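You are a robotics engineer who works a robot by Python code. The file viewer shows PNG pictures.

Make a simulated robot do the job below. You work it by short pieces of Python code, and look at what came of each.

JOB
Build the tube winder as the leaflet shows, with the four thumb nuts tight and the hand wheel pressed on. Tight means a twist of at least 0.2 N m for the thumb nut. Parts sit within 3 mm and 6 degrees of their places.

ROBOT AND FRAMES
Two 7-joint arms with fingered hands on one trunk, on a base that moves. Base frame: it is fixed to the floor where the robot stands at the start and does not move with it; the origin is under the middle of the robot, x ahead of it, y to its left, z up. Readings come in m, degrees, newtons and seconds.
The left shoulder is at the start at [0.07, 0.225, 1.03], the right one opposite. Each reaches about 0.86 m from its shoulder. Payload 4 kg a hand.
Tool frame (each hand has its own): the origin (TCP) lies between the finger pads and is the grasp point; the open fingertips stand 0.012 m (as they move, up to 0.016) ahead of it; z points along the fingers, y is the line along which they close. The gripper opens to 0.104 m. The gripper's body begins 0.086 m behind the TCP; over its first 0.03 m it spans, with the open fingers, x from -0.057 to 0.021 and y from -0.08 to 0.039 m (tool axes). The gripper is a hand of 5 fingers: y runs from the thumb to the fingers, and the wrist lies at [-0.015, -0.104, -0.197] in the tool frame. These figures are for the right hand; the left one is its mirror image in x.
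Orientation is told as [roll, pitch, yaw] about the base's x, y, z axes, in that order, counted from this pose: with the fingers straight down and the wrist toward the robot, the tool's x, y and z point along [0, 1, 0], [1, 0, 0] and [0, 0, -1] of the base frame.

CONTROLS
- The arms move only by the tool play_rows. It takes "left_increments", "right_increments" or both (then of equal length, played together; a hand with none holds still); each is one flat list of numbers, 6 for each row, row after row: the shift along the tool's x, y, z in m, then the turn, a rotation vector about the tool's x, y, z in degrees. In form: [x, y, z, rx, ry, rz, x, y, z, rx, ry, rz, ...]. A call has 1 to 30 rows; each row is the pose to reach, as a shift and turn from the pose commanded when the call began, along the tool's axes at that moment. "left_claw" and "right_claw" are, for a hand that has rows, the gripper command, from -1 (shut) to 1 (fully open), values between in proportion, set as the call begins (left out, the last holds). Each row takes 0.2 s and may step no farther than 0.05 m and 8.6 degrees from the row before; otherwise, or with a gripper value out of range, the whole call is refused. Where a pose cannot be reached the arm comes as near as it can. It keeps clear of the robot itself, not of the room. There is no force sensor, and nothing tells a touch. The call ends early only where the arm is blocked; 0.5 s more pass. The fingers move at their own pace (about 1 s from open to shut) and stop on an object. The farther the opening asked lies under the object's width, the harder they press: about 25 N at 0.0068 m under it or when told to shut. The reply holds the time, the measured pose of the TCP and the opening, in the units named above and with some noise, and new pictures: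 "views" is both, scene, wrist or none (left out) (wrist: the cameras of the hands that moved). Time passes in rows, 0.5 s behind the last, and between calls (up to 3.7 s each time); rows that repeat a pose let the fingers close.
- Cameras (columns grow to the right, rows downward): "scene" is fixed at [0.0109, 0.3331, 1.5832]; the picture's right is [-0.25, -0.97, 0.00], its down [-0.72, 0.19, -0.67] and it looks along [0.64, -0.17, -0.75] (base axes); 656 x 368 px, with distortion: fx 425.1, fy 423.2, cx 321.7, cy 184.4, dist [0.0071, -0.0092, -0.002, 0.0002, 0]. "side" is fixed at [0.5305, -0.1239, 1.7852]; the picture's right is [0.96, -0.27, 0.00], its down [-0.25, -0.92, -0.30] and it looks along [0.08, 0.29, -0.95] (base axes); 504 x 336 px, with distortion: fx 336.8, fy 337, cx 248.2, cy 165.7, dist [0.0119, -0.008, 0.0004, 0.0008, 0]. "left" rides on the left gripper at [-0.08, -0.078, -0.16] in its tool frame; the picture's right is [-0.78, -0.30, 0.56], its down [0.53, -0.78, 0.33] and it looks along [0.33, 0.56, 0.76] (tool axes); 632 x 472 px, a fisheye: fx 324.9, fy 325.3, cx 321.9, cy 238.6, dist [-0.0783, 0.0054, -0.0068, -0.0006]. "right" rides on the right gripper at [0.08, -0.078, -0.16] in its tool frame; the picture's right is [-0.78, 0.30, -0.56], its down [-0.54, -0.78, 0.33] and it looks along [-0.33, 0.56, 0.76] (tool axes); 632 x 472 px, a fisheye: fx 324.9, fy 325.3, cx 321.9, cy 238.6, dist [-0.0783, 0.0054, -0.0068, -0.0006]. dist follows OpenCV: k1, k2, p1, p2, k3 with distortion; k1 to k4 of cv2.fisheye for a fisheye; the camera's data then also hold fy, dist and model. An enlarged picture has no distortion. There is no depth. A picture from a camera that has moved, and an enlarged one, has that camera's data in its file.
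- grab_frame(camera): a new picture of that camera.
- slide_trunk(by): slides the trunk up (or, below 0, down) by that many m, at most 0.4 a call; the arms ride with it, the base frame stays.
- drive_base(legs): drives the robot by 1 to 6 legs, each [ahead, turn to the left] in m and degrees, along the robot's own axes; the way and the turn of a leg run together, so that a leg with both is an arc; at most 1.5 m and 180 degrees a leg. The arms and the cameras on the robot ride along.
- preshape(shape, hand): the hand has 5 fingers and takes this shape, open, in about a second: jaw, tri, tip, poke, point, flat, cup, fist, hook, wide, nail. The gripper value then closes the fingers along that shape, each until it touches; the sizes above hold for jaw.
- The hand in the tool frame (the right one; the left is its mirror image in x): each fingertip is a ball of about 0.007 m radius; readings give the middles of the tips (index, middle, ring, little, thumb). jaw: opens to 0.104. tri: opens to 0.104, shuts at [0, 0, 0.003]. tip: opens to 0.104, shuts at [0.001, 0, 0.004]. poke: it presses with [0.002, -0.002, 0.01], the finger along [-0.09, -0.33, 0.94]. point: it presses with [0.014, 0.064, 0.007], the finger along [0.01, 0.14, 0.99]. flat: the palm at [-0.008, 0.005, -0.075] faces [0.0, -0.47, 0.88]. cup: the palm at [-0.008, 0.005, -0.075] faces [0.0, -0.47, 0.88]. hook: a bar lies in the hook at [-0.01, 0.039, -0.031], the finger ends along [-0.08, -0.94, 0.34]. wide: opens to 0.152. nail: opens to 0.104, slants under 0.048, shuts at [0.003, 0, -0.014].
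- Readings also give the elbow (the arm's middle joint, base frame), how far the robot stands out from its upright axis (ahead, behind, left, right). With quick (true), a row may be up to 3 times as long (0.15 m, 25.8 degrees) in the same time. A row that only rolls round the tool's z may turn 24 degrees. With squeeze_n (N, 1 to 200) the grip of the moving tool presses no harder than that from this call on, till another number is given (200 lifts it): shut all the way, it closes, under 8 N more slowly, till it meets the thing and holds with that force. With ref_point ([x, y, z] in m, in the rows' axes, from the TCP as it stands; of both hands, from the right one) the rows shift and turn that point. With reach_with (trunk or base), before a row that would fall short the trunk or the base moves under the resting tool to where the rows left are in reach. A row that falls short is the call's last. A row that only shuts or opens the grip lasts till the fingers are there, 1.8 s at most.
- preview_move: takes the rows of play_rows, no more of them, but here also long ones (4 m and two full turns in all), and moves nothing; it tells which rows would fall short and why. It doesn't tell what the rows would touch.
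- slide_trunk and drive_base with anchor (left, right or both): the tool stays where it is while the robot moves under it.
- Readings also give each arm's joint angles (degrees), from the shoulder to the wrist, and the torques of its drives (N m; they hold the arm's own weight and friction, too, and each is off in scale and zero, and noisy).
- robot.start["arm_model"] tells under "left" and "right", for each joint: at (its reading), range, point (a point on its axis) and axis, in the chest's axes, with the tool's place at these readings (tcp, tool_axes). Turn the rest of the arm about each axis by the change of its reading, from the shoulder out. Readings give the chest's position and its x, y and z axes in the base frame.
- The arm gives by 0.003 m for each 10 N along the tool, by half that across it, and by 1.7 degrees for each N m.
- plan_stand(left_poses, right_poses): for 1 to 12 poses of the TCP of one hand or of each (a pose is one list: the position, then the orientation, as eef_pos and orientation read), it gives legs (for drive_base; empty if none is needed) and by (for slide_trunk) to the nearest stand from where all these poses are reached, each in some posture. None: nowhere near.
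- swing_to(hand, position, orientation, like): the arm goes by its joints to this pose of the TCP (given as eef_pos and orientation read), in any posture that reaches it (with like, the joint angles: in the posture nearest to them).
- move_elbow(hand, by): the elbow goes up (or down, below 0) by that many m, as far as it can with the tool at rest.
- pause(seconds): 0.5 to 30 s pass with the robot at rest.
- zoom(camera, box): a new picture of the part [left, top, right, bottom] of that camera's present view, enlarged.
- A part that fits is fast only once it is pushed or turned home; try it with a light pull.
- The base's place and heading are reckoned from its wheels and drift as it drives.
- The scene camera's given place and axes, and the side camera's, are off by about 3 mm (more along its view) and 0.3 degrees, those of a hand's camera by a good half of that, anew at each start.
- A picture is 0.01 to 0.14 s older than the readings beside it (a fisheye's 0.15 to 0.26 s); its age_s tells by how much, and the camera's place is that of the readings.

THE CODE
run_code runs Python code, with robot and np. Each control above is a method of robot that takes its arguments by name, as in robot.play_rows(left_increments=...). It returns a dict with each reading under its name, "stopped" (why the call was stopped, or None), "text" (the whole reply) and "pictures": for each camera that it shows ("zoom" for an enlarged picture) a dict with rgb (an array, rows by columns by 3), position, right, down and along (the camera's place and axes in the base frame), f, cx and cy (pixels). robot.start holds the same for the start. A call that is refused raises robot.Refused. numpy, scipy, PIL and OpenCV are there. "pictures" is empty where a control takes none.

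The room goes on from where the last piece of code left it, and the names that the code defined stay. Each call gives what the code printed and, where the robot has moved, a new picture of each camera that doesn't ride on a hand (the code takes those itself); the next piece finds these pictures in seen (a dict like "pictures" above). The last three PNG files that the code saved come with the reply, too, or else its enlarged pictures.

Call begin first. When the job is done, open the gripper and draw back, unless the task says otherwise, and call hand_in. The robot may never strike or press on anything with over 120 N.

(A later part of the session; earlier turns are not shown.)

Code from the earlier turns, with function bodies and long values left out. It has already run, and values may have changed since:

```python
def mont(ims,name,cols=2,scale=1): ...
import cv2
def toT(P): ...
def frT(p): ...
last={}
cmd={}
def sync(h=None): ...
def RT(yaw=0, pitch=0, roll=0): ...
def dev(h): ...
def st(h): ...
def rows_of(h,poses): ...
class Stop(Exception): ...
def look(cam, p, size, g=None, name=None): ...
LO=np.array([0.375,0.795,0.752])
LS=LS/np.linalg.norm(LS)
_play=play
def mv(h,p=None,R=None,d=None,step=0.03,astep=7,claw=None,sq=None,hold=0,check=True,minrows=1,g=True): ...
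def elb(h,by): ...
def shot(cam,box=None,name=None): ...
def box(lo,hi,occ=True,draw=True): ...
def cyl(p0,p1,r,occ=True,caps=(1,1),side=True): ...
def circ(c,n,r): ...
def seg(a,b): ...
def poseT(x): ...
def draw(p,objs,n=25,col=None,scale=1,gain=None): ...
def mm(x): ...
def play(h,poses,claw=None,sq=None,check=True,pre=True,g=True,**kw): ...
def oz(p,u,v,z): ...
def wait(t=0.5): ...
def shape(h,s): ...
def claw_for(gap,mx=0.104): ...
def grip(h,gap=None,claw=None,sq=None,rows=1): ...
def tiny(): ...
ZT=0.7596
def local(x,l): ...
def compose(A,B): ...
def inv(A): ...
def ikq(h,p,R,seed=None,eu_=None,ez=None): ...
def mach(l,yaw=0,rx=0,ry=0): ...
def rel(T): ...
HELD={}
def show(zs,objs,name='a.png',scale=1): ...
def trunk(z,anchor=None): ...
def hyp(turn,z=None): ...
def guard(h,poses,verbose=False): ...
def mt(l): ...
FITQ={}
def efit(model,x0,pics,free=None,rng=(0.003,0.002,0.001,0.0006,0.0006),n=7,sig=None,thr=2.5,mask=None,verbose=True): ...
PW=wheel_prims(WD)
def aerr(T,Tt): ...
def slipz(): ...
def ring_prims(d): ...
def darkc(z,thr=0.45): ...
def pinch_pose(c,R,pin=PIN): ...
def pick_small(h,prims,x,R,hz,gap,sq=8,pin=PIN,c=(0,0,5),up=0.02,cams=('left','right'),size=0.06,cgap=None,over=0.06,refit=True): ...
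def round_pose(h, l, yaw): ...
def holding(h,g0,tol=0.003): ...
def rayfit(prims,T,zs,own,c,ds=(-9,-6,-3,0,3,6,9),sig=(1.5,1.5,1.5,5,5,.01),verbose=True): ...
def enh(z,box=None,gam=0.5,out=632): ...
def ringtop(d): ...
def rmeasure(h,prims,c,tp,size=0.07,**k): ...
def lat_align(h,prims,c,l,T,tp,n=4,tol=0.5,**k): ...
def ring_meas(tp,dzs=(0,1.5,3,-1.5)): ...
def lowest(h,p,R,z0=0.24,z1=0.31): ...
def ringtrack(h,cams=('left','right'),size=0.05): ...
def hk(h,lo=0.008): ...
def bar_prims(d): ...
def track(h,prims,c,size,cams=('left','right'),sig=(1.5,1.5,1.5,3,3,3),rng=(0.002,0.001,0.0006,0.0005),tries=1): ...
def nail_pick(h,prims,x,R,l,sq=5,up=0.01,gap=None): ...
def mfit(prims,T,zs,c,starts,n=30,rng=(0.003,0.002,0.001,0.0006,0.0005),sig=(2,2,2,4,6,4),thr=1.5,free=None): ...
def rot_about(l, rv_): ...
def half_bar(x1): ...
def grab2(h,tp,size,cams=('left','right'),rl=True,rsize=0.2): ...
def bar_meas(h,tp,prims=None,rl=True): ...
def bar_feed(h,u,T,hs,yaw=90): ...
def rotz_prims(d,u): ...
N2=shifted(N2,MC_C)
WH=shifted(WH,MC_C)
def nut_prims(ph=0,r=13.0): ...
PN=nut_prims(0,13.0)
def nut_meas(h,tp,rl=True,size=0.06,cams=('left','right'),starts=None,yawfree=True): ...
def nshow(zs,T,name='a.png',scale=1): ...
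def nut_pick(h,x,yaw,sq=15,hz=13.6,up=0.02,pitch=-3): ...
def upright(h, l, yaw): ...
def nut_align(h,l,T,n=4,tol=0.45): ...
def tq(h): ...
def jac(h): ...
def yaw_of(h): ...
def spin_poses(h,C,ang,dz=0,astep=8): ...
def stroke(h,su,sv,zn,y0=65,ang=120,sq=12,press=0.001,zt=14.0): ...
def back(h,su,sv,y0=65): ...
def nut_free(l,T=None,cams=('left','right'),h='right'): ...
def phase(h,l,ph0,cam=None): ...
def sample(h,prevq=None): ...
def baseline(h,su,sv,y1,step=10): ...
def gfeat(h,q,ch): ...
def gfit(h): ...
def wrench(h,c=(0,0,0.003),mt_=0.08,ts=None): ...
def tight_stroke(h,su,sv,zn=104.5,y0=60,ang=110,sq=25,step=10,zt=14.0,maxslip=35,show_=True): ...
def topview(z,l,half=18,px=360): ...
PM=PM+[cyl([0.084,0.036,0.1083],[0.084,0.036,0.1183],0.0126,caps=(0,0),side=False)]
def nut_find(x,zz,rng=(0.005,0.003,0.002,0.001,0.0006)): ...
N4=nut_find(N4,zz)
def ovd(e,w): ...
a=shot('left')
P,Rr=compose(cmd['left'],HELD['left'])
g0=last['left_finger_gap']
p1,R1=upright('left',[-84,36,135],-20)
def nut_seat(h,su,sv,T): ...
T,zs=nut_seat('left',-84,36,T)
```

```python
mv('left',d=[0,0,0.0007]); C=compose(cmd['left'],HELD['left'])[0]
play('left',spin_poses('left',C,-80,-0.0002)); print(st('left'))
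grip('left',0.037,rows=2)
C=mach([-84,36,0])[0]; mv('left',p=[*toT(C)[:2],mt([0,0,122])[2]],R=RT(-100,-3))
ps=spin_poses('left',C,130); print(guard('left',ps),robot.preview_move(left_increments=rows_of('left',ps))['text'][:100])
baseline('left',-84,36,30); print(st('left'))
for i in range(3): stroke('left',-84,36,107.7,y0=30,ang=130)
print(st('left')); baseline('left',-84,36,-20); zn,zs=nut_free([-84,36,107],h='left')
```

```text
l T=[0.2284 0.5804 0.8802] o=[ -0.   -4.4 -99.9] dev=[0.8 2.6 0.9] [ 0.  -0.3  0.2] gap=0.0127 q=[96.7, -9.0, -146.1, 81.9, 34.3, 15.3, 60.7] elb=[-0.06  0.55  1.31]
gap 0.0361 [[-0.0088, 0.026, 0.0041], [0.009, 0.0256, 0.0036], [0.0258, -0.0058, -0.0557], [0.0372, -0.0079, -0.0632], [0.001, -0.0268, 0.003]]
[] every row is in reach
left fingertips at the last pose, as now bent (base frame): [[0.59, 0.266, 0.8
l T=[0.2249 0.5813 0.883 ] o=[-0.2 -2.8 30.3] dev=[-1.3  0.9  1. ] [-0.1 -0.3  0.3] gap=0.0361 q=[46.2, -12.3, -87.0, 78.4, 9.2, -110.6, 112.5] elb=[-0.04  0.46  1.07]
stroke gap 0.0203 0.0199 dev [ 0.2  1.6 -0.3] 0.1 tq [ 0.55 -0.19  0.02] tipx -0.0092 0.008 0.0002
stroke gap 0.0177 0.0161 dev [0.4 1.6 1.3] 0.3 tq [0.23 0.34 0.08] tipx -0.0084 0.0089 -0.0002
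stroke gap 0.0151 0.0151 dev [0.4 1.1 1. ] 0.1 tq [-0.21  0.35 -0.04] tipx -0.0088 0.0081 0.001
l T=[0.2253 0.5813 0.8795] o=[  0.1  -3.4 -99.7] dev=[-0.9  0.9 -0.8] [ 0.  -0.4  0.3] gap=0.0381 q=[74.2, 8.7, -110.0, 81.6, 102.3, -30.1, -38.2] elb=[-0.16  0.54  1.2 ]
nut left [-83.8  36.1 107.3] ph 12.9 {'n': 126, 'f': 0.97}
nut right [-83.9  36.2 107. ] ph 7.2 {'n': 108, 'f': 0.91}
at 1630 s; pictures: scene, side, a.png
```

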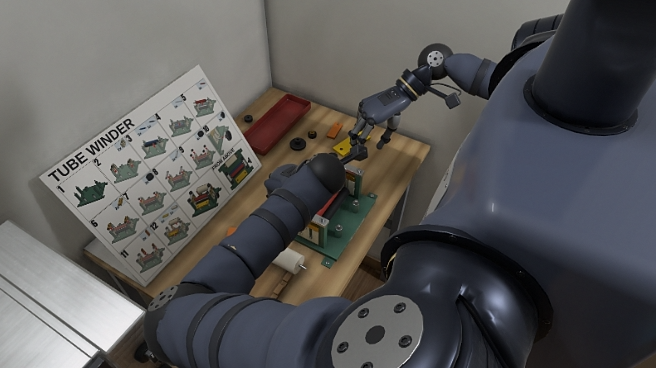

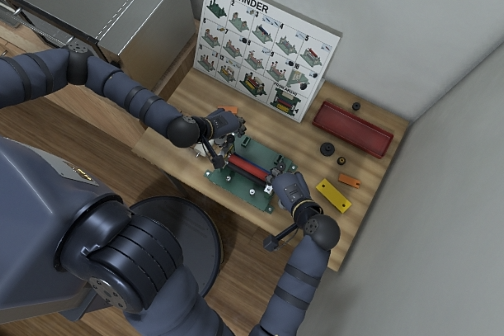

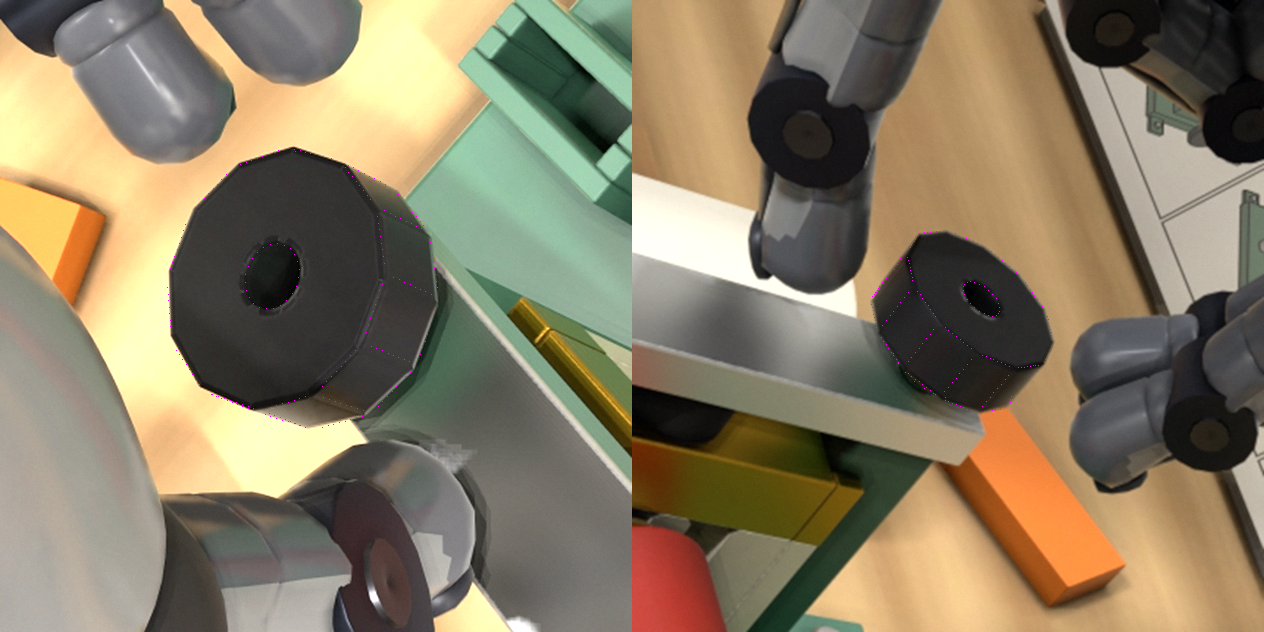

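```python
gfit('left'); print(st('left'))
def left_ok(su,sv,y0,ang):
    C=mach([su,sv,0])[0]
    for i in range(3):
        ps=spin_poses('left',C,y0-yaw_of('left')) if abs(y0-yaw_of('left'))>1 else [cmd['left']]
        c0=cmd['left']; cmd['left']=ps[-1]; ps=ps+spin_poses('left',C,-ang); cmd['left']=c0
        m=[x for x in guard('left',ps) if x[1]=='oven']
        if not m: return
        print(m[0]); elb('left',0.04)
    raise Stop('oven')
zn=107.1
for i in range(7):
    left_ok(-84,36,30,130); stroke('left',-84,36,zn,y0=30,ang=130); zn-=0.36
back('left',-84,36,-20); zn,zs=nut_free([-84,36,zn],h='left'); print(st('left'))
```

```text
rms [0.352 0.382 0.311 0.349 0.066 0.062 0.041]
l T=[0.2282 0.5814 0.8811] o=[  0.1  -3.  -19.9] dev=[2.  1.  0.8] [0.  0.1 0.1] gap=0.0382 q=[51.5, 4.4, -92.7, 96.9, 12.0, -80.1, 78.8] elb=[-0.14  0.49  1.09]
('elbow', 'oven', array([-0.124,  0.484,  1.08 ]))
elbow [-0.131  0.515  1.115] [] None
('elbow', 'oven', array([-0.12 ,  0.506,  1.113]))
elbow [-0.117  0.532  1.162] [] None
stroke gap 0.0176 0.0173 dev [-0.5  0.1  0.2] 0.2 tq [-0.15  0.64 -0.17] tipx -0.0091 0.01 -0.0002
('elbow', 'oven', array([-0.126,  0.505,  1.113]))
elbow [-0.135  0.558  1.242] [] None
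stroke gap 0.016 0.0158 dev [0.2 0.1 0.1] 0.4 tq [-0.29  1.   -0.09] tipx -0.0087 0.0086 0.0001
('elbow', 'oven', array([-0.139,  0.51 ,  1.118]))
elbow [-0.142  0.559  1.236] [] None
stroke gap 0.0154 0.0157 dev [-1.4 -0.1 -0.6] 0.1 tq [-0.07  0.68 -0.14] tipx -0.0094 0.0094 -0.0006
('elbow', 'oven', array([-0.14 ,  0.509,  1.114]))
elbow [-0.142  0.555  1.236] [] None
stroke gap 0.0196 0.0162 dev [0.6 1.6 0.3] 0.1 tq [ 0.32 -0.32  0.02] tipx -0.0088 0.0091 0.0002
('elbow', 'oven', array([-0.139,  0.512,  1.118]))
elbow [-0.143  0.558  1.241] [] None
stroke gap 0.0184 0.0183 dev [ 0.8 -0.5  0.1] 0.1 tq [0.37 0.   0.05] tipx -0.0085 0.0093 -0.0004
('elbow', 'oven', array([-0.139,  0.511,  1.118]))
elbow [-0.137  0.556  1.241] [] None
stroke gap 0.0169 0.0162 dev [-1.2 -0.4 -0. ] 0.1 tq [-0.02  1.1  -0.16] tipx -0.0085 0.0085 0.001
('elbow', 'oven', array([-0.139,  0.508,  1.116]))
elbow [-0.139  0.556  1.238] [] None
stroke gap 0.0182 0.0182 dev [-0.6  0.5  0.4] 0.4 tq [ 0.26  0.78 -0.1 ] tipx -0.0086 0.0088 0.0003
nut left [-83.9  36.1 104.9] ph 14.0 {'n': 120, 'f': 0.94}
nut right [-84.   36.1 104.7] ph 11.6 {'n': 100, 'f': 0.91}
l T=[0.2261 0.5809 0.8783] o=[ -0.3  -3.1 -19.8] dev=[-0.1  0.6  0.7] [-0.  -0.3  0.2] gap=0.0366 q=[51.4, 4.7, -93.0, 96.8, 11.8, -79.2, 79.3] elb=[-0.14  0.49  1.09]
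at 1724 s; pictures: scene, side, a.png
```

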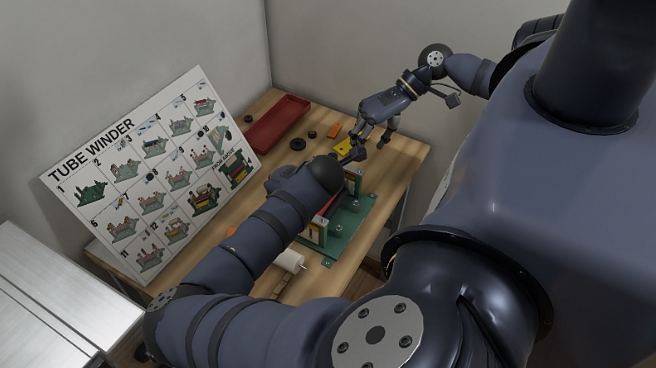

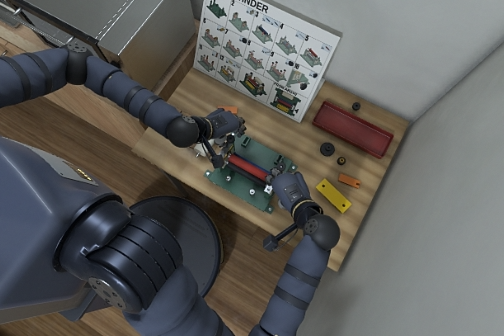

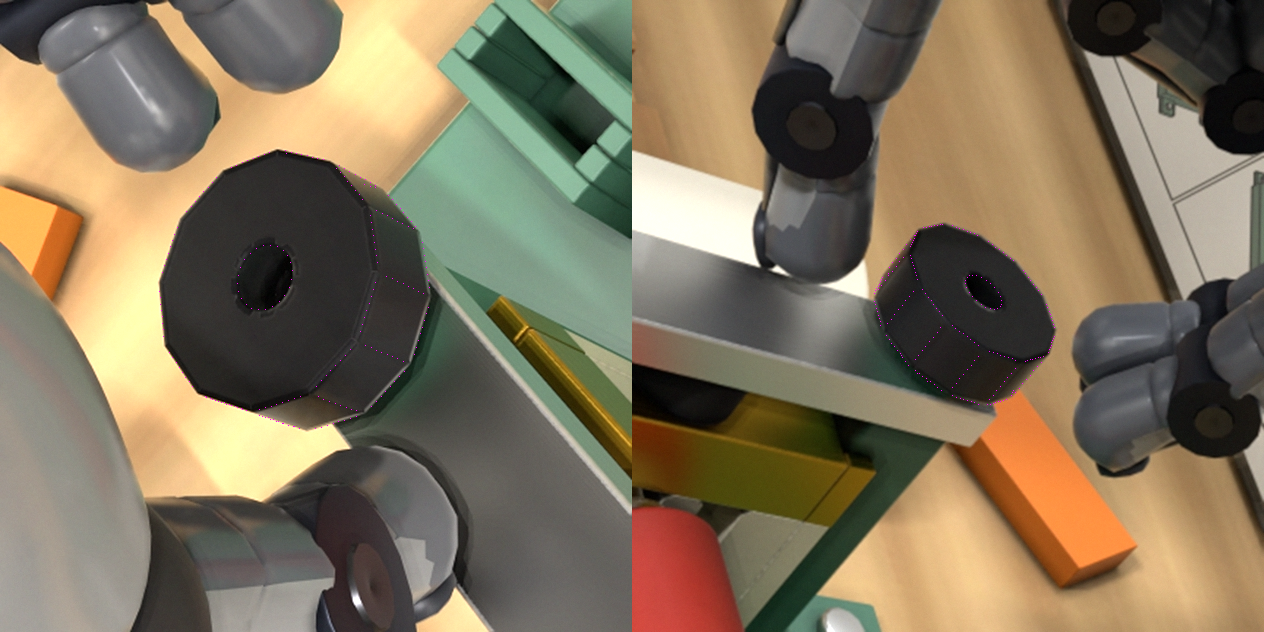

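```python
def topphase(z,l):
    im=topview(z,[l[0],l[1],l[2]+14],px=300).astype(np.float32).mean(2); im=cv2.GaussianBlur(im,(0,0),1.6)
    gx=cv2.Sobel(im,cv2.CV_32F,1,0,ksize=5); gy=-cv2.Sobel(im,cv2.CV_32F,0,1,ksize=5); g=np.linspace(-18,18,300); X,Y=np.meshgrid(g,-g)
    r=np.hypot(X,Y); m=np.hypot(gx,gy); th=np.arctan2(gy,gx); ok=(r>10.3)&(r<15)&(np.abs(np.cos(th-np.arctan2(Y,X)))>0.93)
    w=np.minimum(m,np.percentile(m[ok],93))**2*ok; s=(w*np.exp(12j*th)).sum()
    return (np.degrees(np.angle(s))/12)%30,abs(s)/w.sum()
def tstroke(h,su,sv,y0,ang=60,step=7.5,zn=104.4,zt=13.5,maxlag=24):
    C=mach([su,sv,0])[0]; z=mt([0,0,zn+zt])[2]; l=[su,sv,zn]; tp=mt([su,sv,zn+9])
    if abs(y0-yaw_of(h))>1: back(h,su,sv,y0)
    _play(h,[(np.r_[C[:2],z],RT(y0,-3))],pre=False); z0=look(h,tp,0.05); ph,qq=topphase(z0,l); ph0=ph; ims=[topview(z0,[su,sv,zn+14],px=240)]
    _play(h,[cmd[h]]*3,claw=-1,sq=200,pre=False); tw=[]; adv=[]
    for k in range(1,int(ang/step)+1):
        _play(h,spin_poses(h,C,-step,astep=7.6),pre=False); tw.append(round(float(-wrench(h)[0][5]),2))
        zz=look(h,tp,0.05); p,qq=topphase(zz,l); pe=ph-step*0.5; ph=pe+(p-pe+15)%30-15; adv.append(round(float(ph0-ph))); ims.append(topview(zz,[su,sv,zn+14],px=240))
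        if k*step-adv[-1]>maxlag: break
    _play(h,[cmd[h]],claw=claw_for(0.037),pre=False); zz=look(h,tp,0.05); p,qq=topphase(zz,l); ph=ph+(p-ph+15)%30-15
    print('twist',tw,'nut',adv,'net',round(float(ph0-ph),1),'idle',round(float(-wrench(h)[0][5]),2)); mont(ims,'a.png',cols=5); return ph0-ph,tw
def tighten(h,su,sv,y0,n=7):
    for i in range(n):
        a,tw=tstroke(h,su,sv,y0,ang=75)
        if abs(a)<6 and max(tw)>=0.26: return True
    return False
elb('left',0.05); print(tighten('left',-84,36,-10,n=4))
```

```text
elbow [-0.128  0.519  1.137] [] None
twist [0.14, 0.05, 0.14, 0.12, 0.06, 0.18, 0.12, 0.06, 0.17, 0.24] nut [10, 17, 24, 29, 35, 40, 46, 55, 61, 71] net 70.7 idle -0.12
twist [0.2, 0.19, 0.28, 0.22, 0.24, 0.23, 0.05, 0.27] nut [4, 10, 17, 26, 29, 31, 37, 35] net 33.1 idle -0.04
twist [0.31, 0.28, 0.18, 0.13, 0.06] nut [1, 10, 15, 15, 13] net 12.1 idle 0.13
twist [0.18, 0.27, 0.3, 0.35] nut [2, 2, 2, 2] net 0.0 idle -0.03
True
at 1765 s; pictures: scene, side, a.png
```

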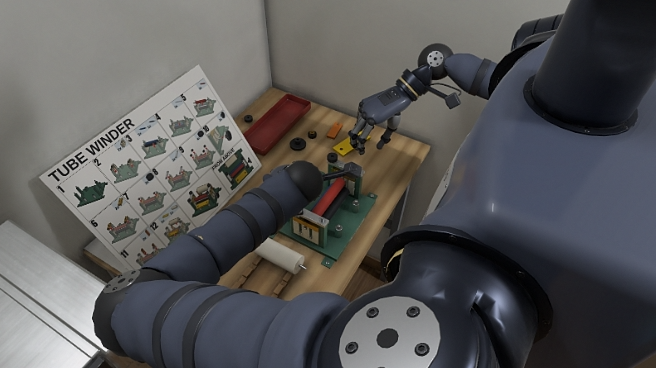

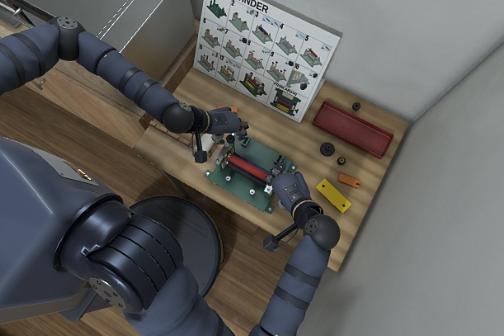

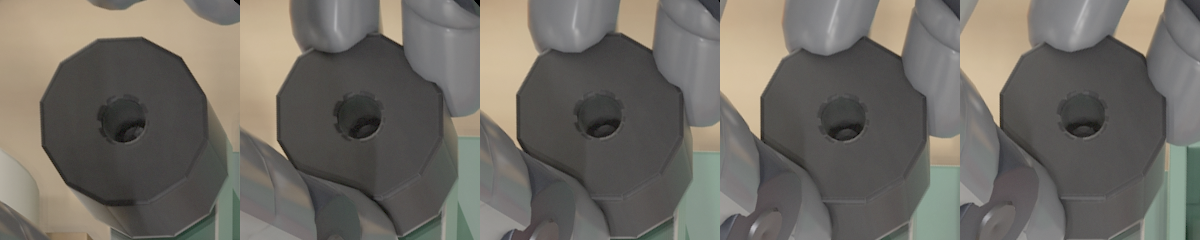

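```python
elb('left',0.03)
for y0 in(0,-22): tstroke('left',-84,36,y0,ang=60,maxlag=30)
```

```text
elbow [-0.153  0.532  1.157] [] None
twist [0.25, 0.28, 0.3, 0.15, 0.13] nut [2, 0, 5, 6, 7] net 5.9 idle 0.03
twist [-0.0, 0.03, 0.08, 0.16, 0.27] nut [1, 1, 0, 0, 3] net 8.3 idle -0.02
at 1783 s; pictures: scene, side, a.png
```

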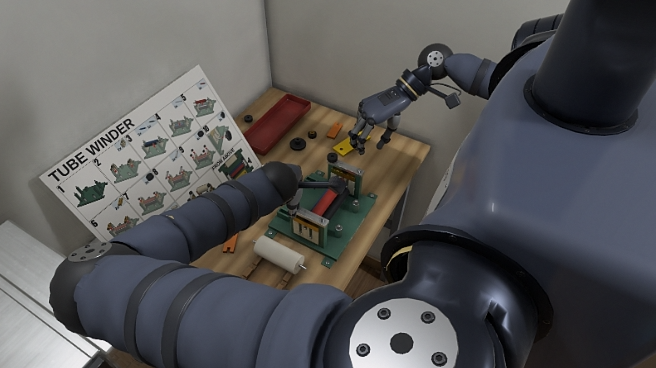

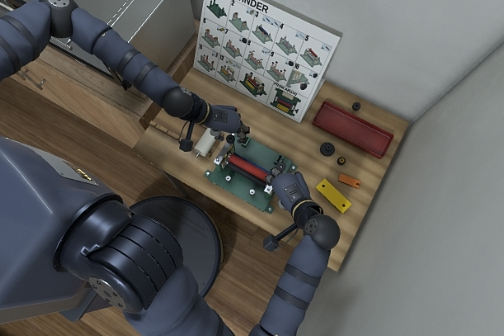

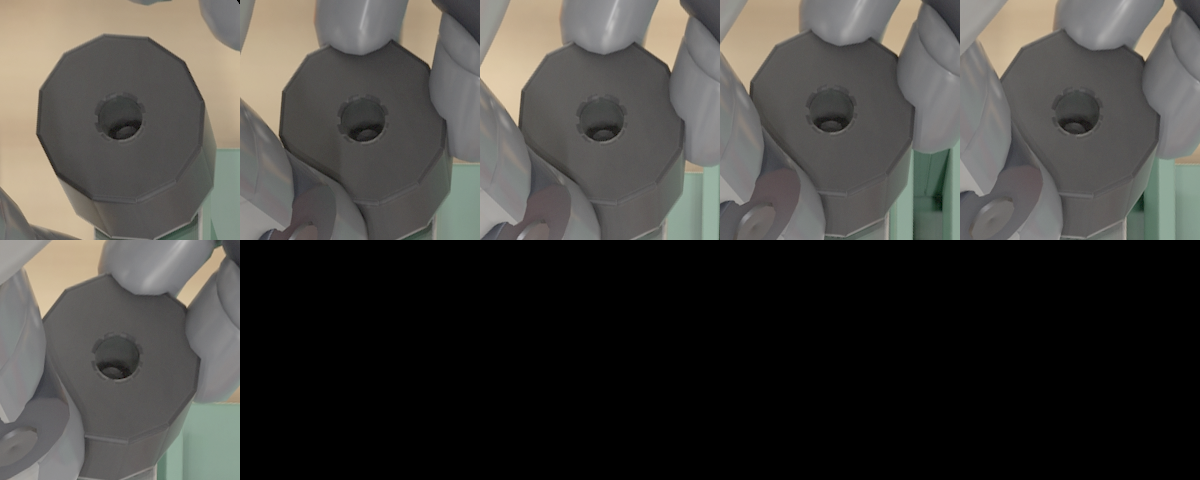

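```python
PM=PM+[cyl([-0.084,0.036,0.1083],[-0.084,0.036,0.1183],0.0126,caps=(0,0),side=False)]
mv('left',d=[0,0,0.045],step=0.01); mv('left',p=[0.11,0.50,0.92],R=RT(-45,-12))
def hand_sph(h,shp,g):
    a=g/2+7; S=[]
    def chain(pts,n=3):
        for p,q in zip(pts[:-1],pts[1:]):
            for t in np.linspace(0,1,n): S.append(np.array(p)*(1-t)+np.array(q)*t)
    if shp=='nail': fin=lambda x:[(x,a,-14.5,8),(x+2,a+16,-17,9.5),(x+5,a+26,-42,11),(8,25,-80,13)]; th=[(2,-a,-15,8),(2,-a-16,-22,10),(0,-a-22,-55,13),(0,-50,-88,21)]
    else: fin=lambda x:[(x,a,3.5,8),(x,a+12,-11,9.5),(x+2,a+24,-36,11),(x*0.5+3,25,-80,13)]; th=[(0,-a,3,8),(0,-a-12,-15,10),(0,-a-20,-48,13),(0,-50,-85,21)]
    xs={'tip':[0],'nail':[2.5],'tri':[8.5,-9],'jaw':[6,-11,-27,-42]}[shp]
    for x in xs: chain(fin(x))
    chain(th); cur=[(-10,-22),(-27,-28),(-42,-37)][len(xs)-1:]
    for x,z in cur: chain([(x,-5,z-32,8),(x,9,z,10),(x-1,35,z-1,11),(x-2,24,-80,13)])
    for x in(-40,-18,4):
        for y,z in((20,-92),(-10,-105),(-40,-118),(-62,-128)): S.append(np.array([x,y,z,19.]))
    chain([(-15,-62,-135,36),(-15,-85,-168,40),(-15,-104,-197,45)]); chain([(20,-85,-168,12),(80,-78,-160,12)]); S.append(np.array([80,-78,-160,26.]))
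    S=np.array(S,float)/1000
    if h=='left': S[:,0]*=-1
    return S
def mbox(lo,hi): return (mt(lo),mt(hi))
def obst():
    O={'table':([-0.055,0.425,0.70],[0.68,0.975,ZT]),'wall':([0.695,-1,0],[1,1.2,2]),'bwall':([-1,0.985,0],[1,1.2,2]),'tray':([0.395,0.79,ZT],[0.655,0.905,ZT+0.022]),
       'oven':([-0.8,0.555,0.7],[-0.128,0.95,1.015]),'cab':([-0.8,0.5,0],[-0.09,1,0.775]),'mplate':mbox([-105,-75,0],[105,105,12]),'rollers':mbox([-77,-28,28],[77,28,82]),
       'sideR':mbox([74,-46,0],[95,46,105]),'sideL':mbox([-95,-46,0],[-74,46,105]),'shaft':mbox([90,-17,39],[124,-10,46]),'sockR':mbox([52,69,0],[69,99,32]),'sockL':mbox([-69,69,0],[-52,99,32]),
       'pinR':mbox([34,-62,0],[50,-46,51]),'pinL':mbox([-50,-62,0],[-34,-46,51]),'roll':([0.121,0.499,ZT],[0.168,0.64,0.818]),'rack':([-0.055,0.515,ZT],[0.18,0.625,ZT+0.02])}
    for su in(-84,84):
        for sv in(-36,36): O[f'nut{su},{sv}']=mbox([su-12,sv-12,104],[su+12,sv+12,119])
    O.update(EXTRA); return O
EXTRA={'wheel':([0.461,0.718,ZT],[0.503,0.76,ZT+0.011]),'hub':([0.473,0.73,ZT],[0.491,0.748,ZT+0.023])}
def clear(h,p,R,shp,g,skip=(),n=3):
    S=hand_sph(h,shp,g); X=np.array([toT(x) for x in frT(p)+S[:,:3]@R.T]); out=[]
    for nm,(lo,hi) in obst().items():
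        if nm in skip: continue
        lo,hi=np.minimum(lo,hi),np.maximum(lo,hi); d=np.linalg.norm(np.maximum(0,np.maximum(lo-X,X-hi)),axis=1)-S[:,3]
        if nm=='table': d[S[:,2]>(-0.02 if shp=='nail' else -0.008)]=1
        k=d.argmin(); out.append((round(d[k]*1000),nm,tuple(int(v) for v in S[k,:3]*1000)))
    dl=(X-LO)@np.array([0,-LS[2],LS[1]])-S[:,3]; dl[(X[:,0]>0.38+S[:,3])|(X[:,2]>1.05)]=1; k=dl.argmin(); out.append((round(dl[k]*1000),'leaflet',tuple(int(v) for v in S[k,:3]*1000)))
    return sorted(out)[:n]
def tipfor(c,R,pz=0.0035): return np.array(c)-toT(R@np.array([0,0,pz]))
ch=hyp(0,1.2)
for nm,c,R in(('A',local(N2,[0,0,7.5]),RT(55,0,-45)),('A',local(N2,[0,0,7.5]),RT(62,0,-45)),('B',[0.37,0.71,ZT+0.0135],RT(30,0,35)),('C',[0.37,0.71,ZT+0.0125],RT(30,0,-15)),('C',[0.37,0.71,ZT+0.0125],RT(30,0,-25))):
    p=tipfor(c,R); print(nm,clear('right',p,R,'tip',36),np.round(toT(frT(p)+R@[-.015,-.104,-.197]),3)); ikq('right',p,R,eu_=0.52)
tiny()
```

```text
A [(-5, 'hub', (1, 43, -23)), (-2, 'wheel', (0, 37, -11)), (8, 'table', (0, 37, -11))] [0.552 0.562 0.919]
ik [   9.   39.  -18.   66.   85.  -20. -108.] err 0.0 elbow [0.52 0.28 1.04]
A [(-5, 'hub', (1, 43, -23)), (-3, 'wheel', (0, 37, -11)), (8, 'table', (0, 37, -11))] [0.573 0.565 0.919]
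ik [  11.   39.  -16.   62.   98.  -28. -126.] err 0.0 elbow [0.52 0.28 1.04]
B [(9, 'tray', (-43, 35, -38)), (12, 'table', (-43, 35, -38)), (28, 'mplate', (0, -37, -15))] [0.532 0.684 0.929]
ik [ 48.  34. -77.  30. 142. -57. -60.] err 0.0 elbow [0.49 0.43 1.11]
C [(17, 'table', (0, 37, -11)), (19, 'sockR', (0, -41, -31)), (22, 'mplate', (0, -37, -15))] [0.39  0.601 0.97 ]
ik [ 23.  40. -46.  83.  28. -39.   2.] err 0.0 elbow [0.52 0.33 1.06]
C [(15, 'nut84,36', (-15, -73, -151)), (15, 'sockR', (0, -41, -31)), (16, 'table', (0, 37, -11))] [0.36  0.584 0.96 ]
ik [ 23.  40. -52.  86.   9. -42.  16.] err 0.0 elbow [0.52 0.33 1.06]
at 1786 s; pictures: scene, side, a.png
```

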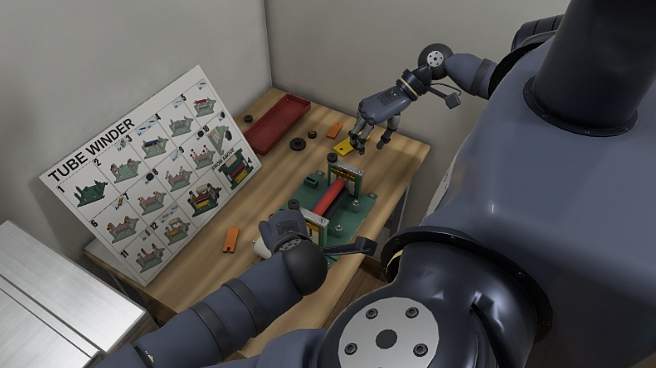

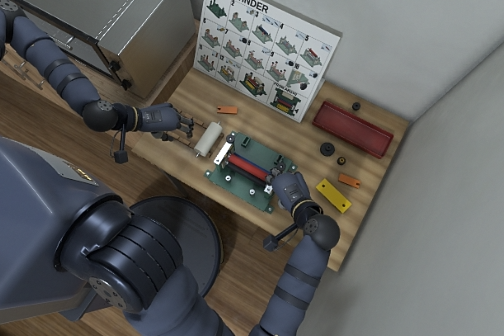

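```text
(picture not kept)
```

```python
mv('right',p=[0.52,0.70,0.90],R=RT(35,0)); wait(); g=shot('right')
zp=look('right',[0.57,0.62,0.763],0.15,g); zf=look('right',[0.591,0.688,0.765],0.1,g); zn_=look('right',[0.52,0.73,0.768],0.12,g)
mont([z for z in(zp,zf,zn_,g) if z is not None],'a.png'); print(st('right'),[z is None for z in(zp,zf,zn_)])
```

```text
r T=[0.5192 0.7001 0.8974] o=[-0.1  0.  35.2] dev=[-0.8  0.1 -2.6] [ 0.1 -0.1  0.2] gap=0.0384 q=[20.6, 45.3, -8.3, 76.4, 70.4, -67.4, -44.4] elb=[0.55 0.32 1.08] [False, False, False]
at 1793 s; pictures: scene, side, a.png
```

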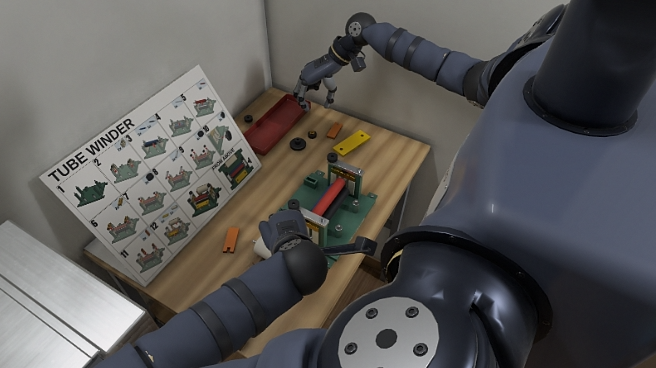

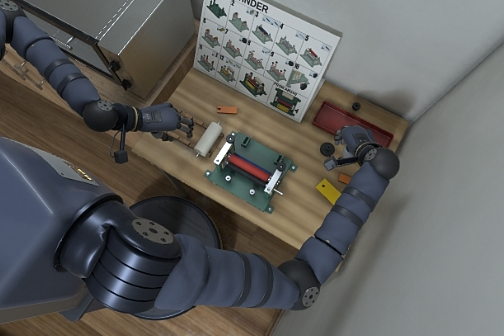

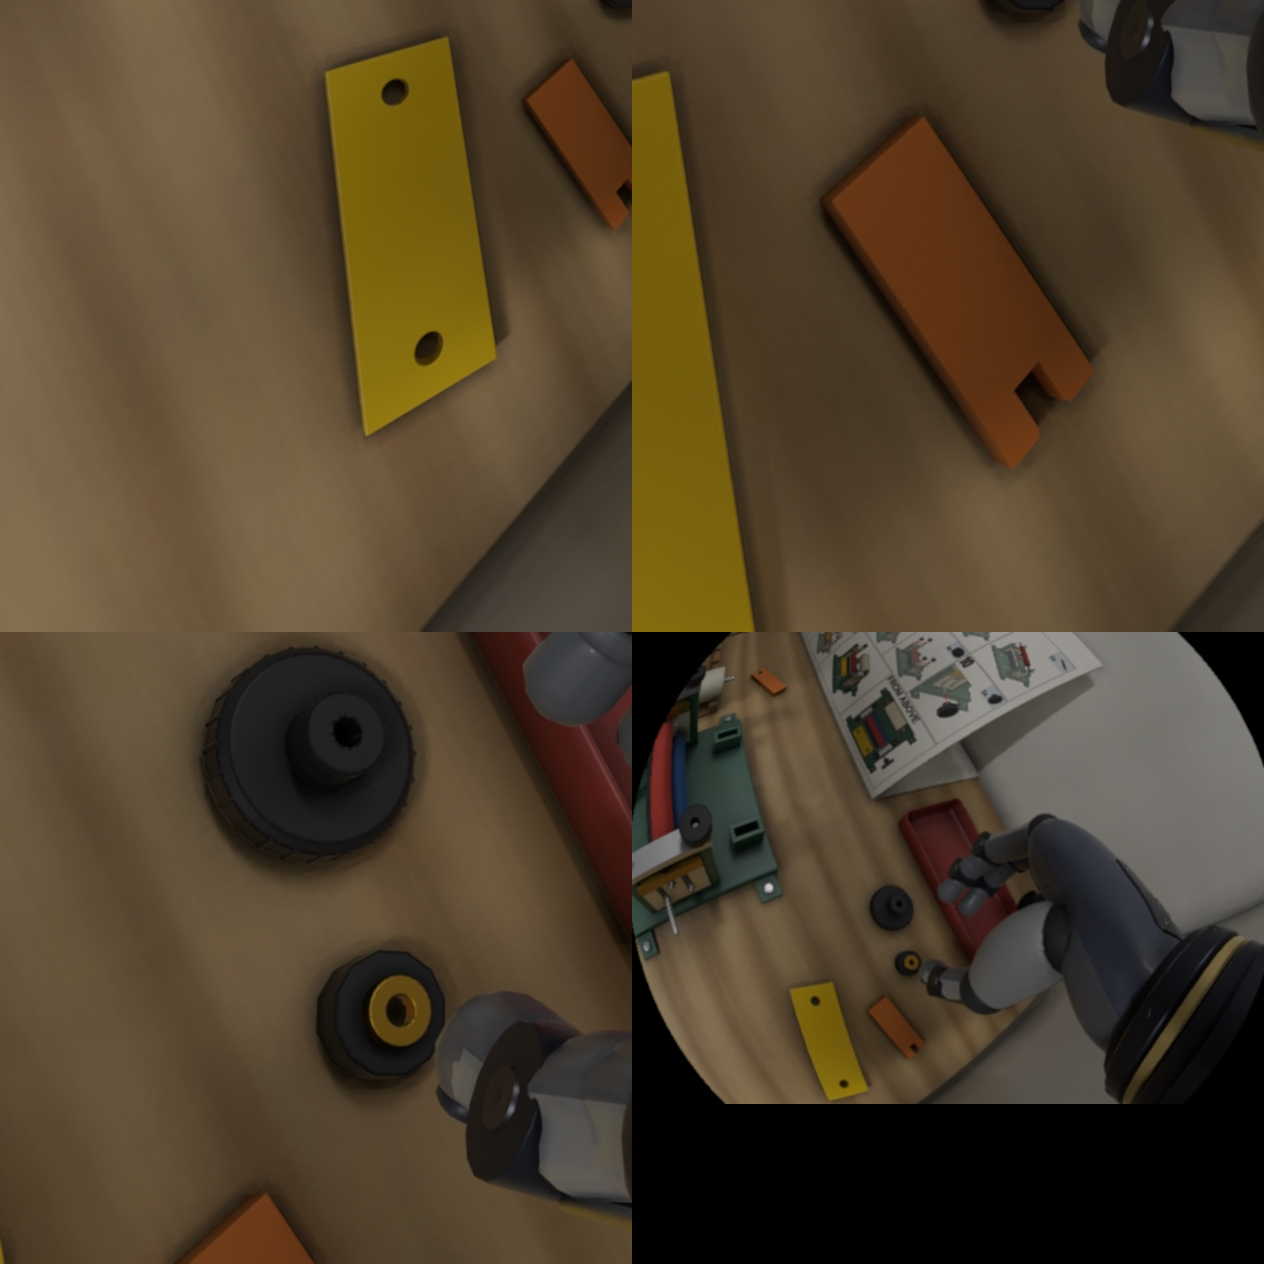

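```python
cs=[oz(zp,*q,ZT+0.006) for q in((326,72),(448,37),(496,358),(366,436),(395,92),(428,348))]; print(np.round(np.array(cs)*1000,1))
def plate_prims(d):
    L,W,H,s,r,o=np.array(d)/1000
    return [box([-L/2,-W/2,0],[L/2,W/2,H]),circ([s,o,H],[0,0,1],r),circ([-s,o,H],[0,0,1],r)]
c=np.mean(cs[:4],0); d=cs[5]-cs[4]; zl=look('left',c,0.16)
x=np.r_[c[:2]*1000,ZT*1000,np.degrees(np.arctan2(d[1],d[0])),110,40,6,42,4.5,0]
x=efit(lambda x,p:(plate_prims(x[4:]),poseT(mm(x[:4]))),x,[zp]+([zl] if zl else []),free=[0,1,3,4,5,6,7,8,9],rng=(0.004,0.003,0.002,0.001,0.0006),n=20); XP=x[:4].copy(); PD=x[4:].copy()
fs=[oz(zf,*q,ZT+0.008) for q in((832,202),(922,117),(1092,369),(1013,469),(1015,389),(1037,363))]; print(np.round(np.array(fs)*1000,1))
def fork_prims(d):
    L,W,H,nw,nd=np.array(d)/1000   # x: bottom(-) to notch(+)
    return [box([-L/2,-W/2,0],[L/2-nd,W/2,H],draw=False),box([L/2-nd,nw/2,0],[L/2,W/2,H],draw=False),box([L/2-nd,-W/2,0],[L/2,-nw/2,H],draw=False)]+[seg([*a,z],[*b,z]) for z in(0,H) for a,b in zip(*(lambda V:(V,V[1:]+V[:1]))([(-L/2,-W/2),(L/2,-W/2),(L/2,-nw/2),(L/2-nd,-nw/2),(L/2-nd,nw/2),(L/2,nw/2),(L/2,W/2),(-L/2,W/2)]))]+[seg([a*L/2,b*W/2,0],[a*L/2,b*W/2,H]) for a in(-1,1) for b in(-1,1)]
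c=np.mean(fs[:4],0); d=(fs[2]+fs[3]-fs[0]-fs[1]); zl2=look('left',c,0.1)
x=np.r_[c[:2]*1000,ZT*1000,np.degrees(np.arctan2(d[1],d[0])),62,22,8,6.5,9]
x=efit(lambda x,p:(fork_prims(x[4:]),poseT(mm(x[:4]))),x,[zf]+([zl2] if zl2 else []),free=[0,1,3,4,5,6,7,8],rng=(0.003,0.002,0.001,0.0006),n=12); F1=x[:4].copy(); FD=x[4:].copy()
PNU=[cyl([0,0,0],[0,0,0.010],0.0127),cyl([0,0,0.010],[0,0,0.014],0.007),circ([0,0,0.014],[0,0,1],0.0032)]
N2=efit(lambda x,p:(PNU,poseT(mm(x))),N2,[zn_],free=[0,1],rng=(0.003,0.002,0.001,0.0006),n=14); WH=efit(lambda x,p:(PW,poseT(mm(x))),WH,[zn_],free=[0,1],rng=(0.003,0.002,0.001,0.0006),n=14)
mont([draw(z,[(plate_prims(PD),poseT(mm(XP))),(fork_prims(FD),poseT(mm(F1))),(PNU,poseT(mm(N2))),(PW,poseT(mm(WH)))],n=40) for z in(zp,zl,zf,zn_) if z is not None],'a.png')
```

```text
[[510.7 610.3 765.6]
 [522.5 650.7 765.6]
 [630.5 618.8 765.6]
 [618.7 578.7 765.6]
 [530.  626.5 765.6]
 [611.  602.5 765.6]]
fit [569.82 614.47 759.6  -16.31 111.91  41.7    8.5   42.04   4.39  -0.17] n 447 inl 0.84
[[561.3 666.2 767.6]
 [558.  689.5 767.6]
 [622.8 697.7 767.6]
 [626.4 674.3 767.6]
 [614.6 681.6 767.6]
 [613.7 687.9 767.6]]
fit [592.58 681.94 759.6    7.03  64.86  23.84   8.46   7.08  10.82] n 257 inl 0.86
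fit [542.18 728.93 759.6    0.02] n 217 inl 0.9
fit [482.24 738.66 759.6    0.02] n 81 inl 0.67
at 1793 s; pictures: a.png
```

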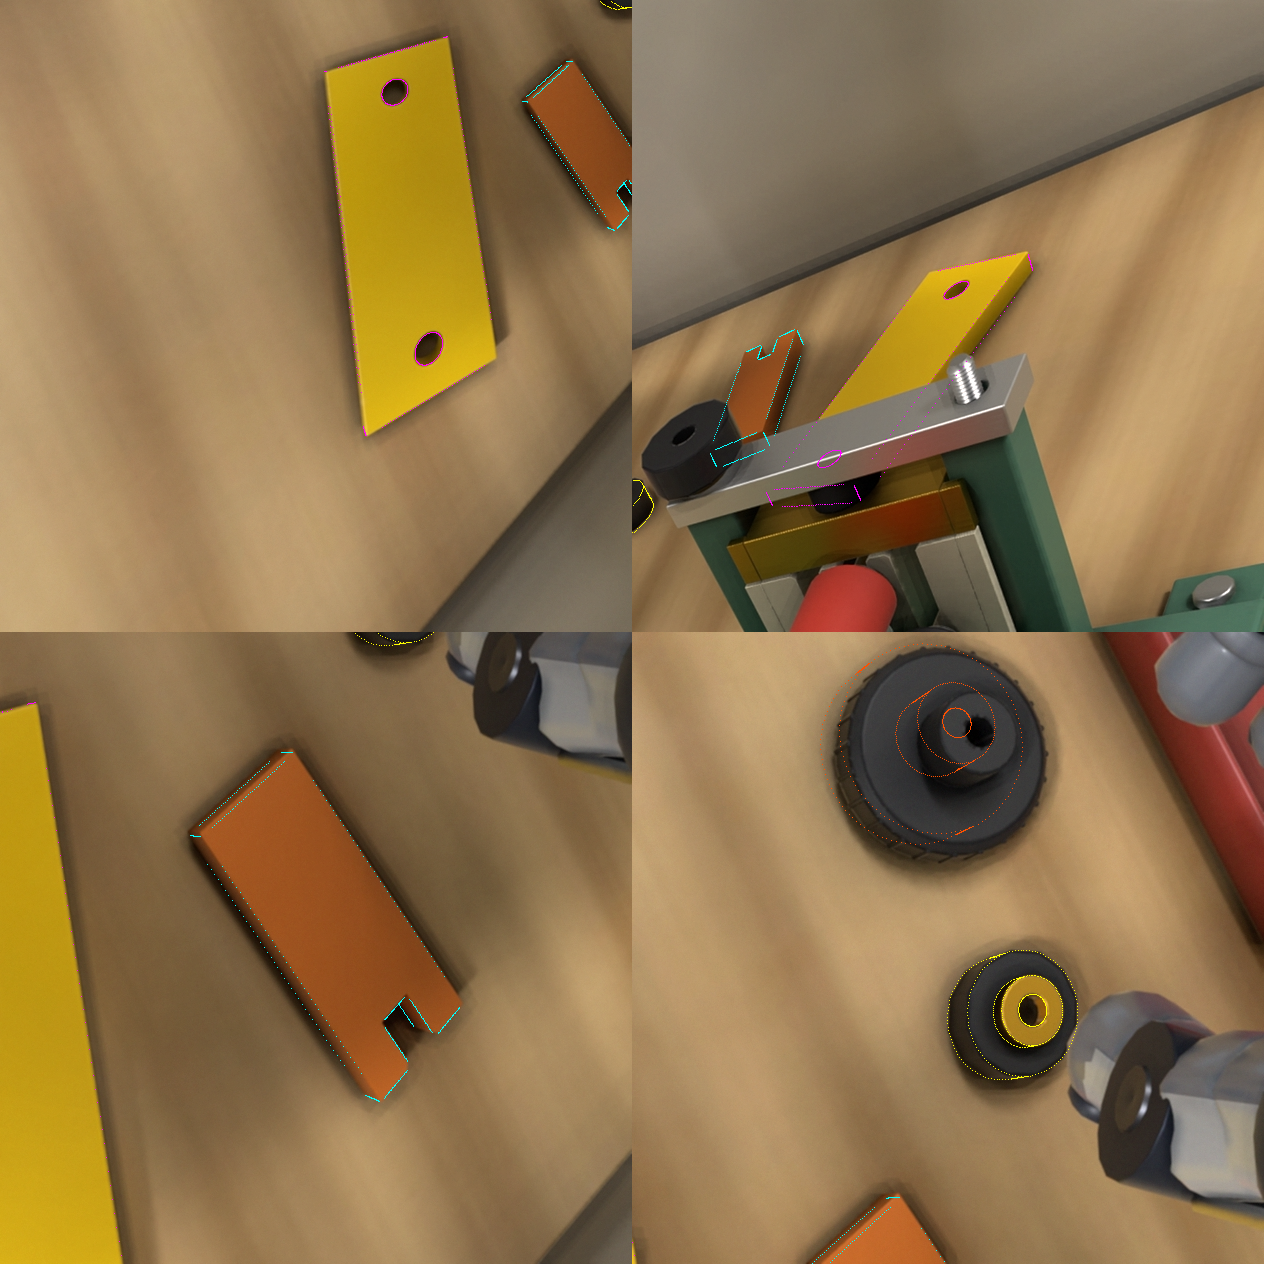

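```python
WH=efit(lambda x,p:(PW,poseT(mm(x))),[483.5,743,ZT*1000,0],[zn_],free=[0,1],rng=(0.003,0.002,0.001,0.0006),n=14)
PD=np.array([112,42,8,42,4.4,0]); PP=plate_prims(PD); FD=np.array([65,24,8,7,11]); PK=fork_prims(FD)
def aabb(x,L,W,H,n=4):
    out=[]
    for k in range(n):
        c=np.array([local(x,[-L/2+L*(k+a)/n,b*W/2,z]) for a in(0,1) for b in(-1,1) for z in(0,H)]); out.append((c.min(0),c.max(0)))
    return out
EXTRA={'wheel':(local(WH,[-20,-20,0]),local(WH,[20,20,11])),'hub':(local(WH,[-9,-9,0]),local(WH,[9,9,23]))}
for i,b in enumerate(aabb(XP,112,42,8)): EXTRA[f'plate{i}']=b
for i,b in enumerate(aabb(F1,65,24,8,2)): EXTRA[f'fork1{i}']=b
LN=np.array([0.465,0.675,ZT])
for nm,c,R in(('A',local(N2,[0,0,8]),RT(-40,0,35)),('A',local(N2,[0,0,8]),RT(-30,0,35)),('B',LN+[0,0,0.0135],RT(75,0,-47)),('B',LN+[0,0,0.0135],RT(60,0,-47)),('C',LN+[0,0,0.0125],RT(75,0,0)),('C',LN+[0,0,0.0125],RT(60,0,10)),('D',LN+[0,0,0.013],RT(60,0,-52))):
    p=tipfor(c,R); print(nm,clear('right',p,R,'tip',36),np.round(toT(frT(p)+R@[-.015,-.104,-.197]),3)); ikq('right',p,R,eu_=0.52)
show([zn_],[(PW,poseT(mm(WH)))],scale=0.5)
```

```text
fit [486.03 742.31 759.6    0.  ] n 192 inl 0.64
A [(-1, 'fork11', (-42, 9, -37)), (0, 'fork10', (-42, 9, -37)), (6, 'table', (-43, 35, -38))] [0.573 0.567 0.923]
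ik [ 11.  39. -15.  62.  55. -22.  35.] err 0.0 elbow [0.52 0.28 1.04]
A [(4, 'fork11', (-42, 9, -37)), (6, 'table', (-43, 35, -38)), (7, 'fork10', (-42, 9, -37))] [0.6   0.575 0.923]
ik [ 15.  39. -15.  55.  82. -27.   1.] err 0.0 elbow [0.52 0.3  1.05]
B [(10, 'sideR', (4, 20, -92)), (12, 'plate0', (0, -37, -15)), (14, 'table', (0, 37, -11))] [0.53  0.516 0.921]
ik [  -2.   39.  -12.   78.   96.  -31. -131.] err 0.0 elbow [0.52 0.23 1.03]
B [(10, 'sideR', (4, -10, -105)), (14, 'table', (0, 37, -11)), (15, 'nut84,36', (4, -10, -105))] [0.487 0.505 0.921]
ik [ -4.  40. -17.  85.  60. -16. -85.] err 0.0 elbow [0.52 0.22 1.04]
C [(17, 'table', (0, 37, -11)), (18, 'plate0', (0, -31, -6)), (25, 'hub', (-42, 9, -37))] [0.569 0.663 0.973]
ik [ 35.  40. -37.  47.  93. -70. -96.] err 0.0 elbow [0.52 0.38 1.09]
C [(13, 'hub', (-42, 22, -37)), (16, 'plate0', (0, -31, -6)), (17, 'table', (0, 37, -11))] [0.58  0.666 0.967]
ik [ 38.  40. -43.  41. 100. -68. -82.] err 0.0 elbow [0.52 0.39 1.1 ]
D [(6, 'sideR', (4, -10, -105)), (12, 'table', (0, 37, -11)), (16, 'nut84,36', (-18, -10, -105))] [0.481 0.494 0.908]
ik [ -5.  40. -20.  84.  57.  -9. -85.] err 0.0 elbow [0.52 0.21 1.04]
at 1793 s; pictures: a.png
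```

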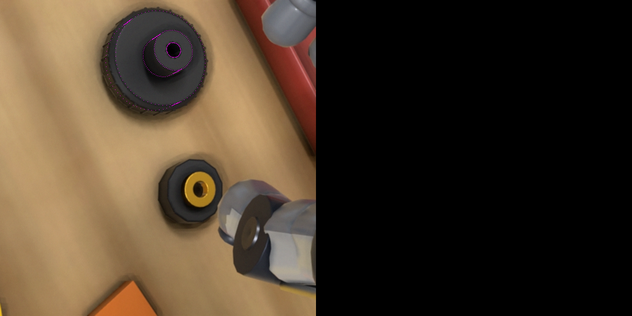

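```python
trunk(1.25,'both'); sync()
shape('right','tip'); grip('right',0.036)
mv('right',p=[0.535,0.72,0.87],R=RT(-30,0,0)); mv('right',p=tipfor(local(N2,[0,0,50]),RT(-30,0,30)),R=RT(-30,0,30),step=0.015); wait()
zz=[look(k,local(N2,[0,0,8]),0.06) for k in('right','left')]
def upside(x): return poseT(mm(np.r_[x[0],x[1],x[2]+14,x[3],180,0]))
N2=efit(lambda x,p:(PNU,poseT(mm(x))),N2,zz[:1],free=[0,1],rng=(0.003,0.002,0.001,0.0006),n=14)
best=None
for ph in(0,7.5,15,22.5):
    y=efit(lambda x,p:(PN,upside(x)),np.r_[N2[:3],ph],zz[:1],free=[0,1,3],rng=(0.001,0.0006,0.0005),n=5,thr=1.0,sig=[2,2,1,8],verbose=False)
    if best is None or FITQ['n']>best[0]: best=(FITQ['n'],y)
N2=best[1]; print(N2,best[0]); mont([draw(z,[(PN,upside(N2))],n=8,gain=2) for z in zz],'a.png'); print(st('right'),last['right_fingertips'])
```

```text
trunk 1.2511 [] None
tip 0.0977 [[0.0001, 0.0579, 0.0021], [-0.0095, -0.0043, -0.0437], [-0.025, -0.0071, -0.0562], [-0.0359, -0.0074, -0.0615], [0.0005, -0.059, 0.002]] []
gap 0.0337 [[0.0005, 0.0208, 0.0026], [-0.0085, -0.0047, -0.0471], [-0.025, -0.0071, -0.0562], [-0.0359, -0.0074, -0.0615], [0.0005, -0.0237, 0.0026]]
fit [542.1  728.4  759.6    0.02] n 192 inl 0.92
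[542.0631 728.3438 759.6     13.4551] 123
r T=[0.5433 0.7261 0.8134] o=[ 30.1   0.3 -30.3] dev=[-0.4 -2.   0.8] [-0.2  0.2 -0.3] gap=0.035 q=[10.0, 32.6, 8.1, 75.9, 48.1, -49.2, 18.6] elb=[0.49 0.28 0.98] [[0.0002, 0.0252, 0.0036], [-0.0085, -0.0047, -0.0471], [-0.0249, -0.0069, -0.055], [-0.0361, -0.0083, -0.0606], [-0.0002, -0.0252, 0.003]]
at 1806 s; pictures: scene, side, a.png
```

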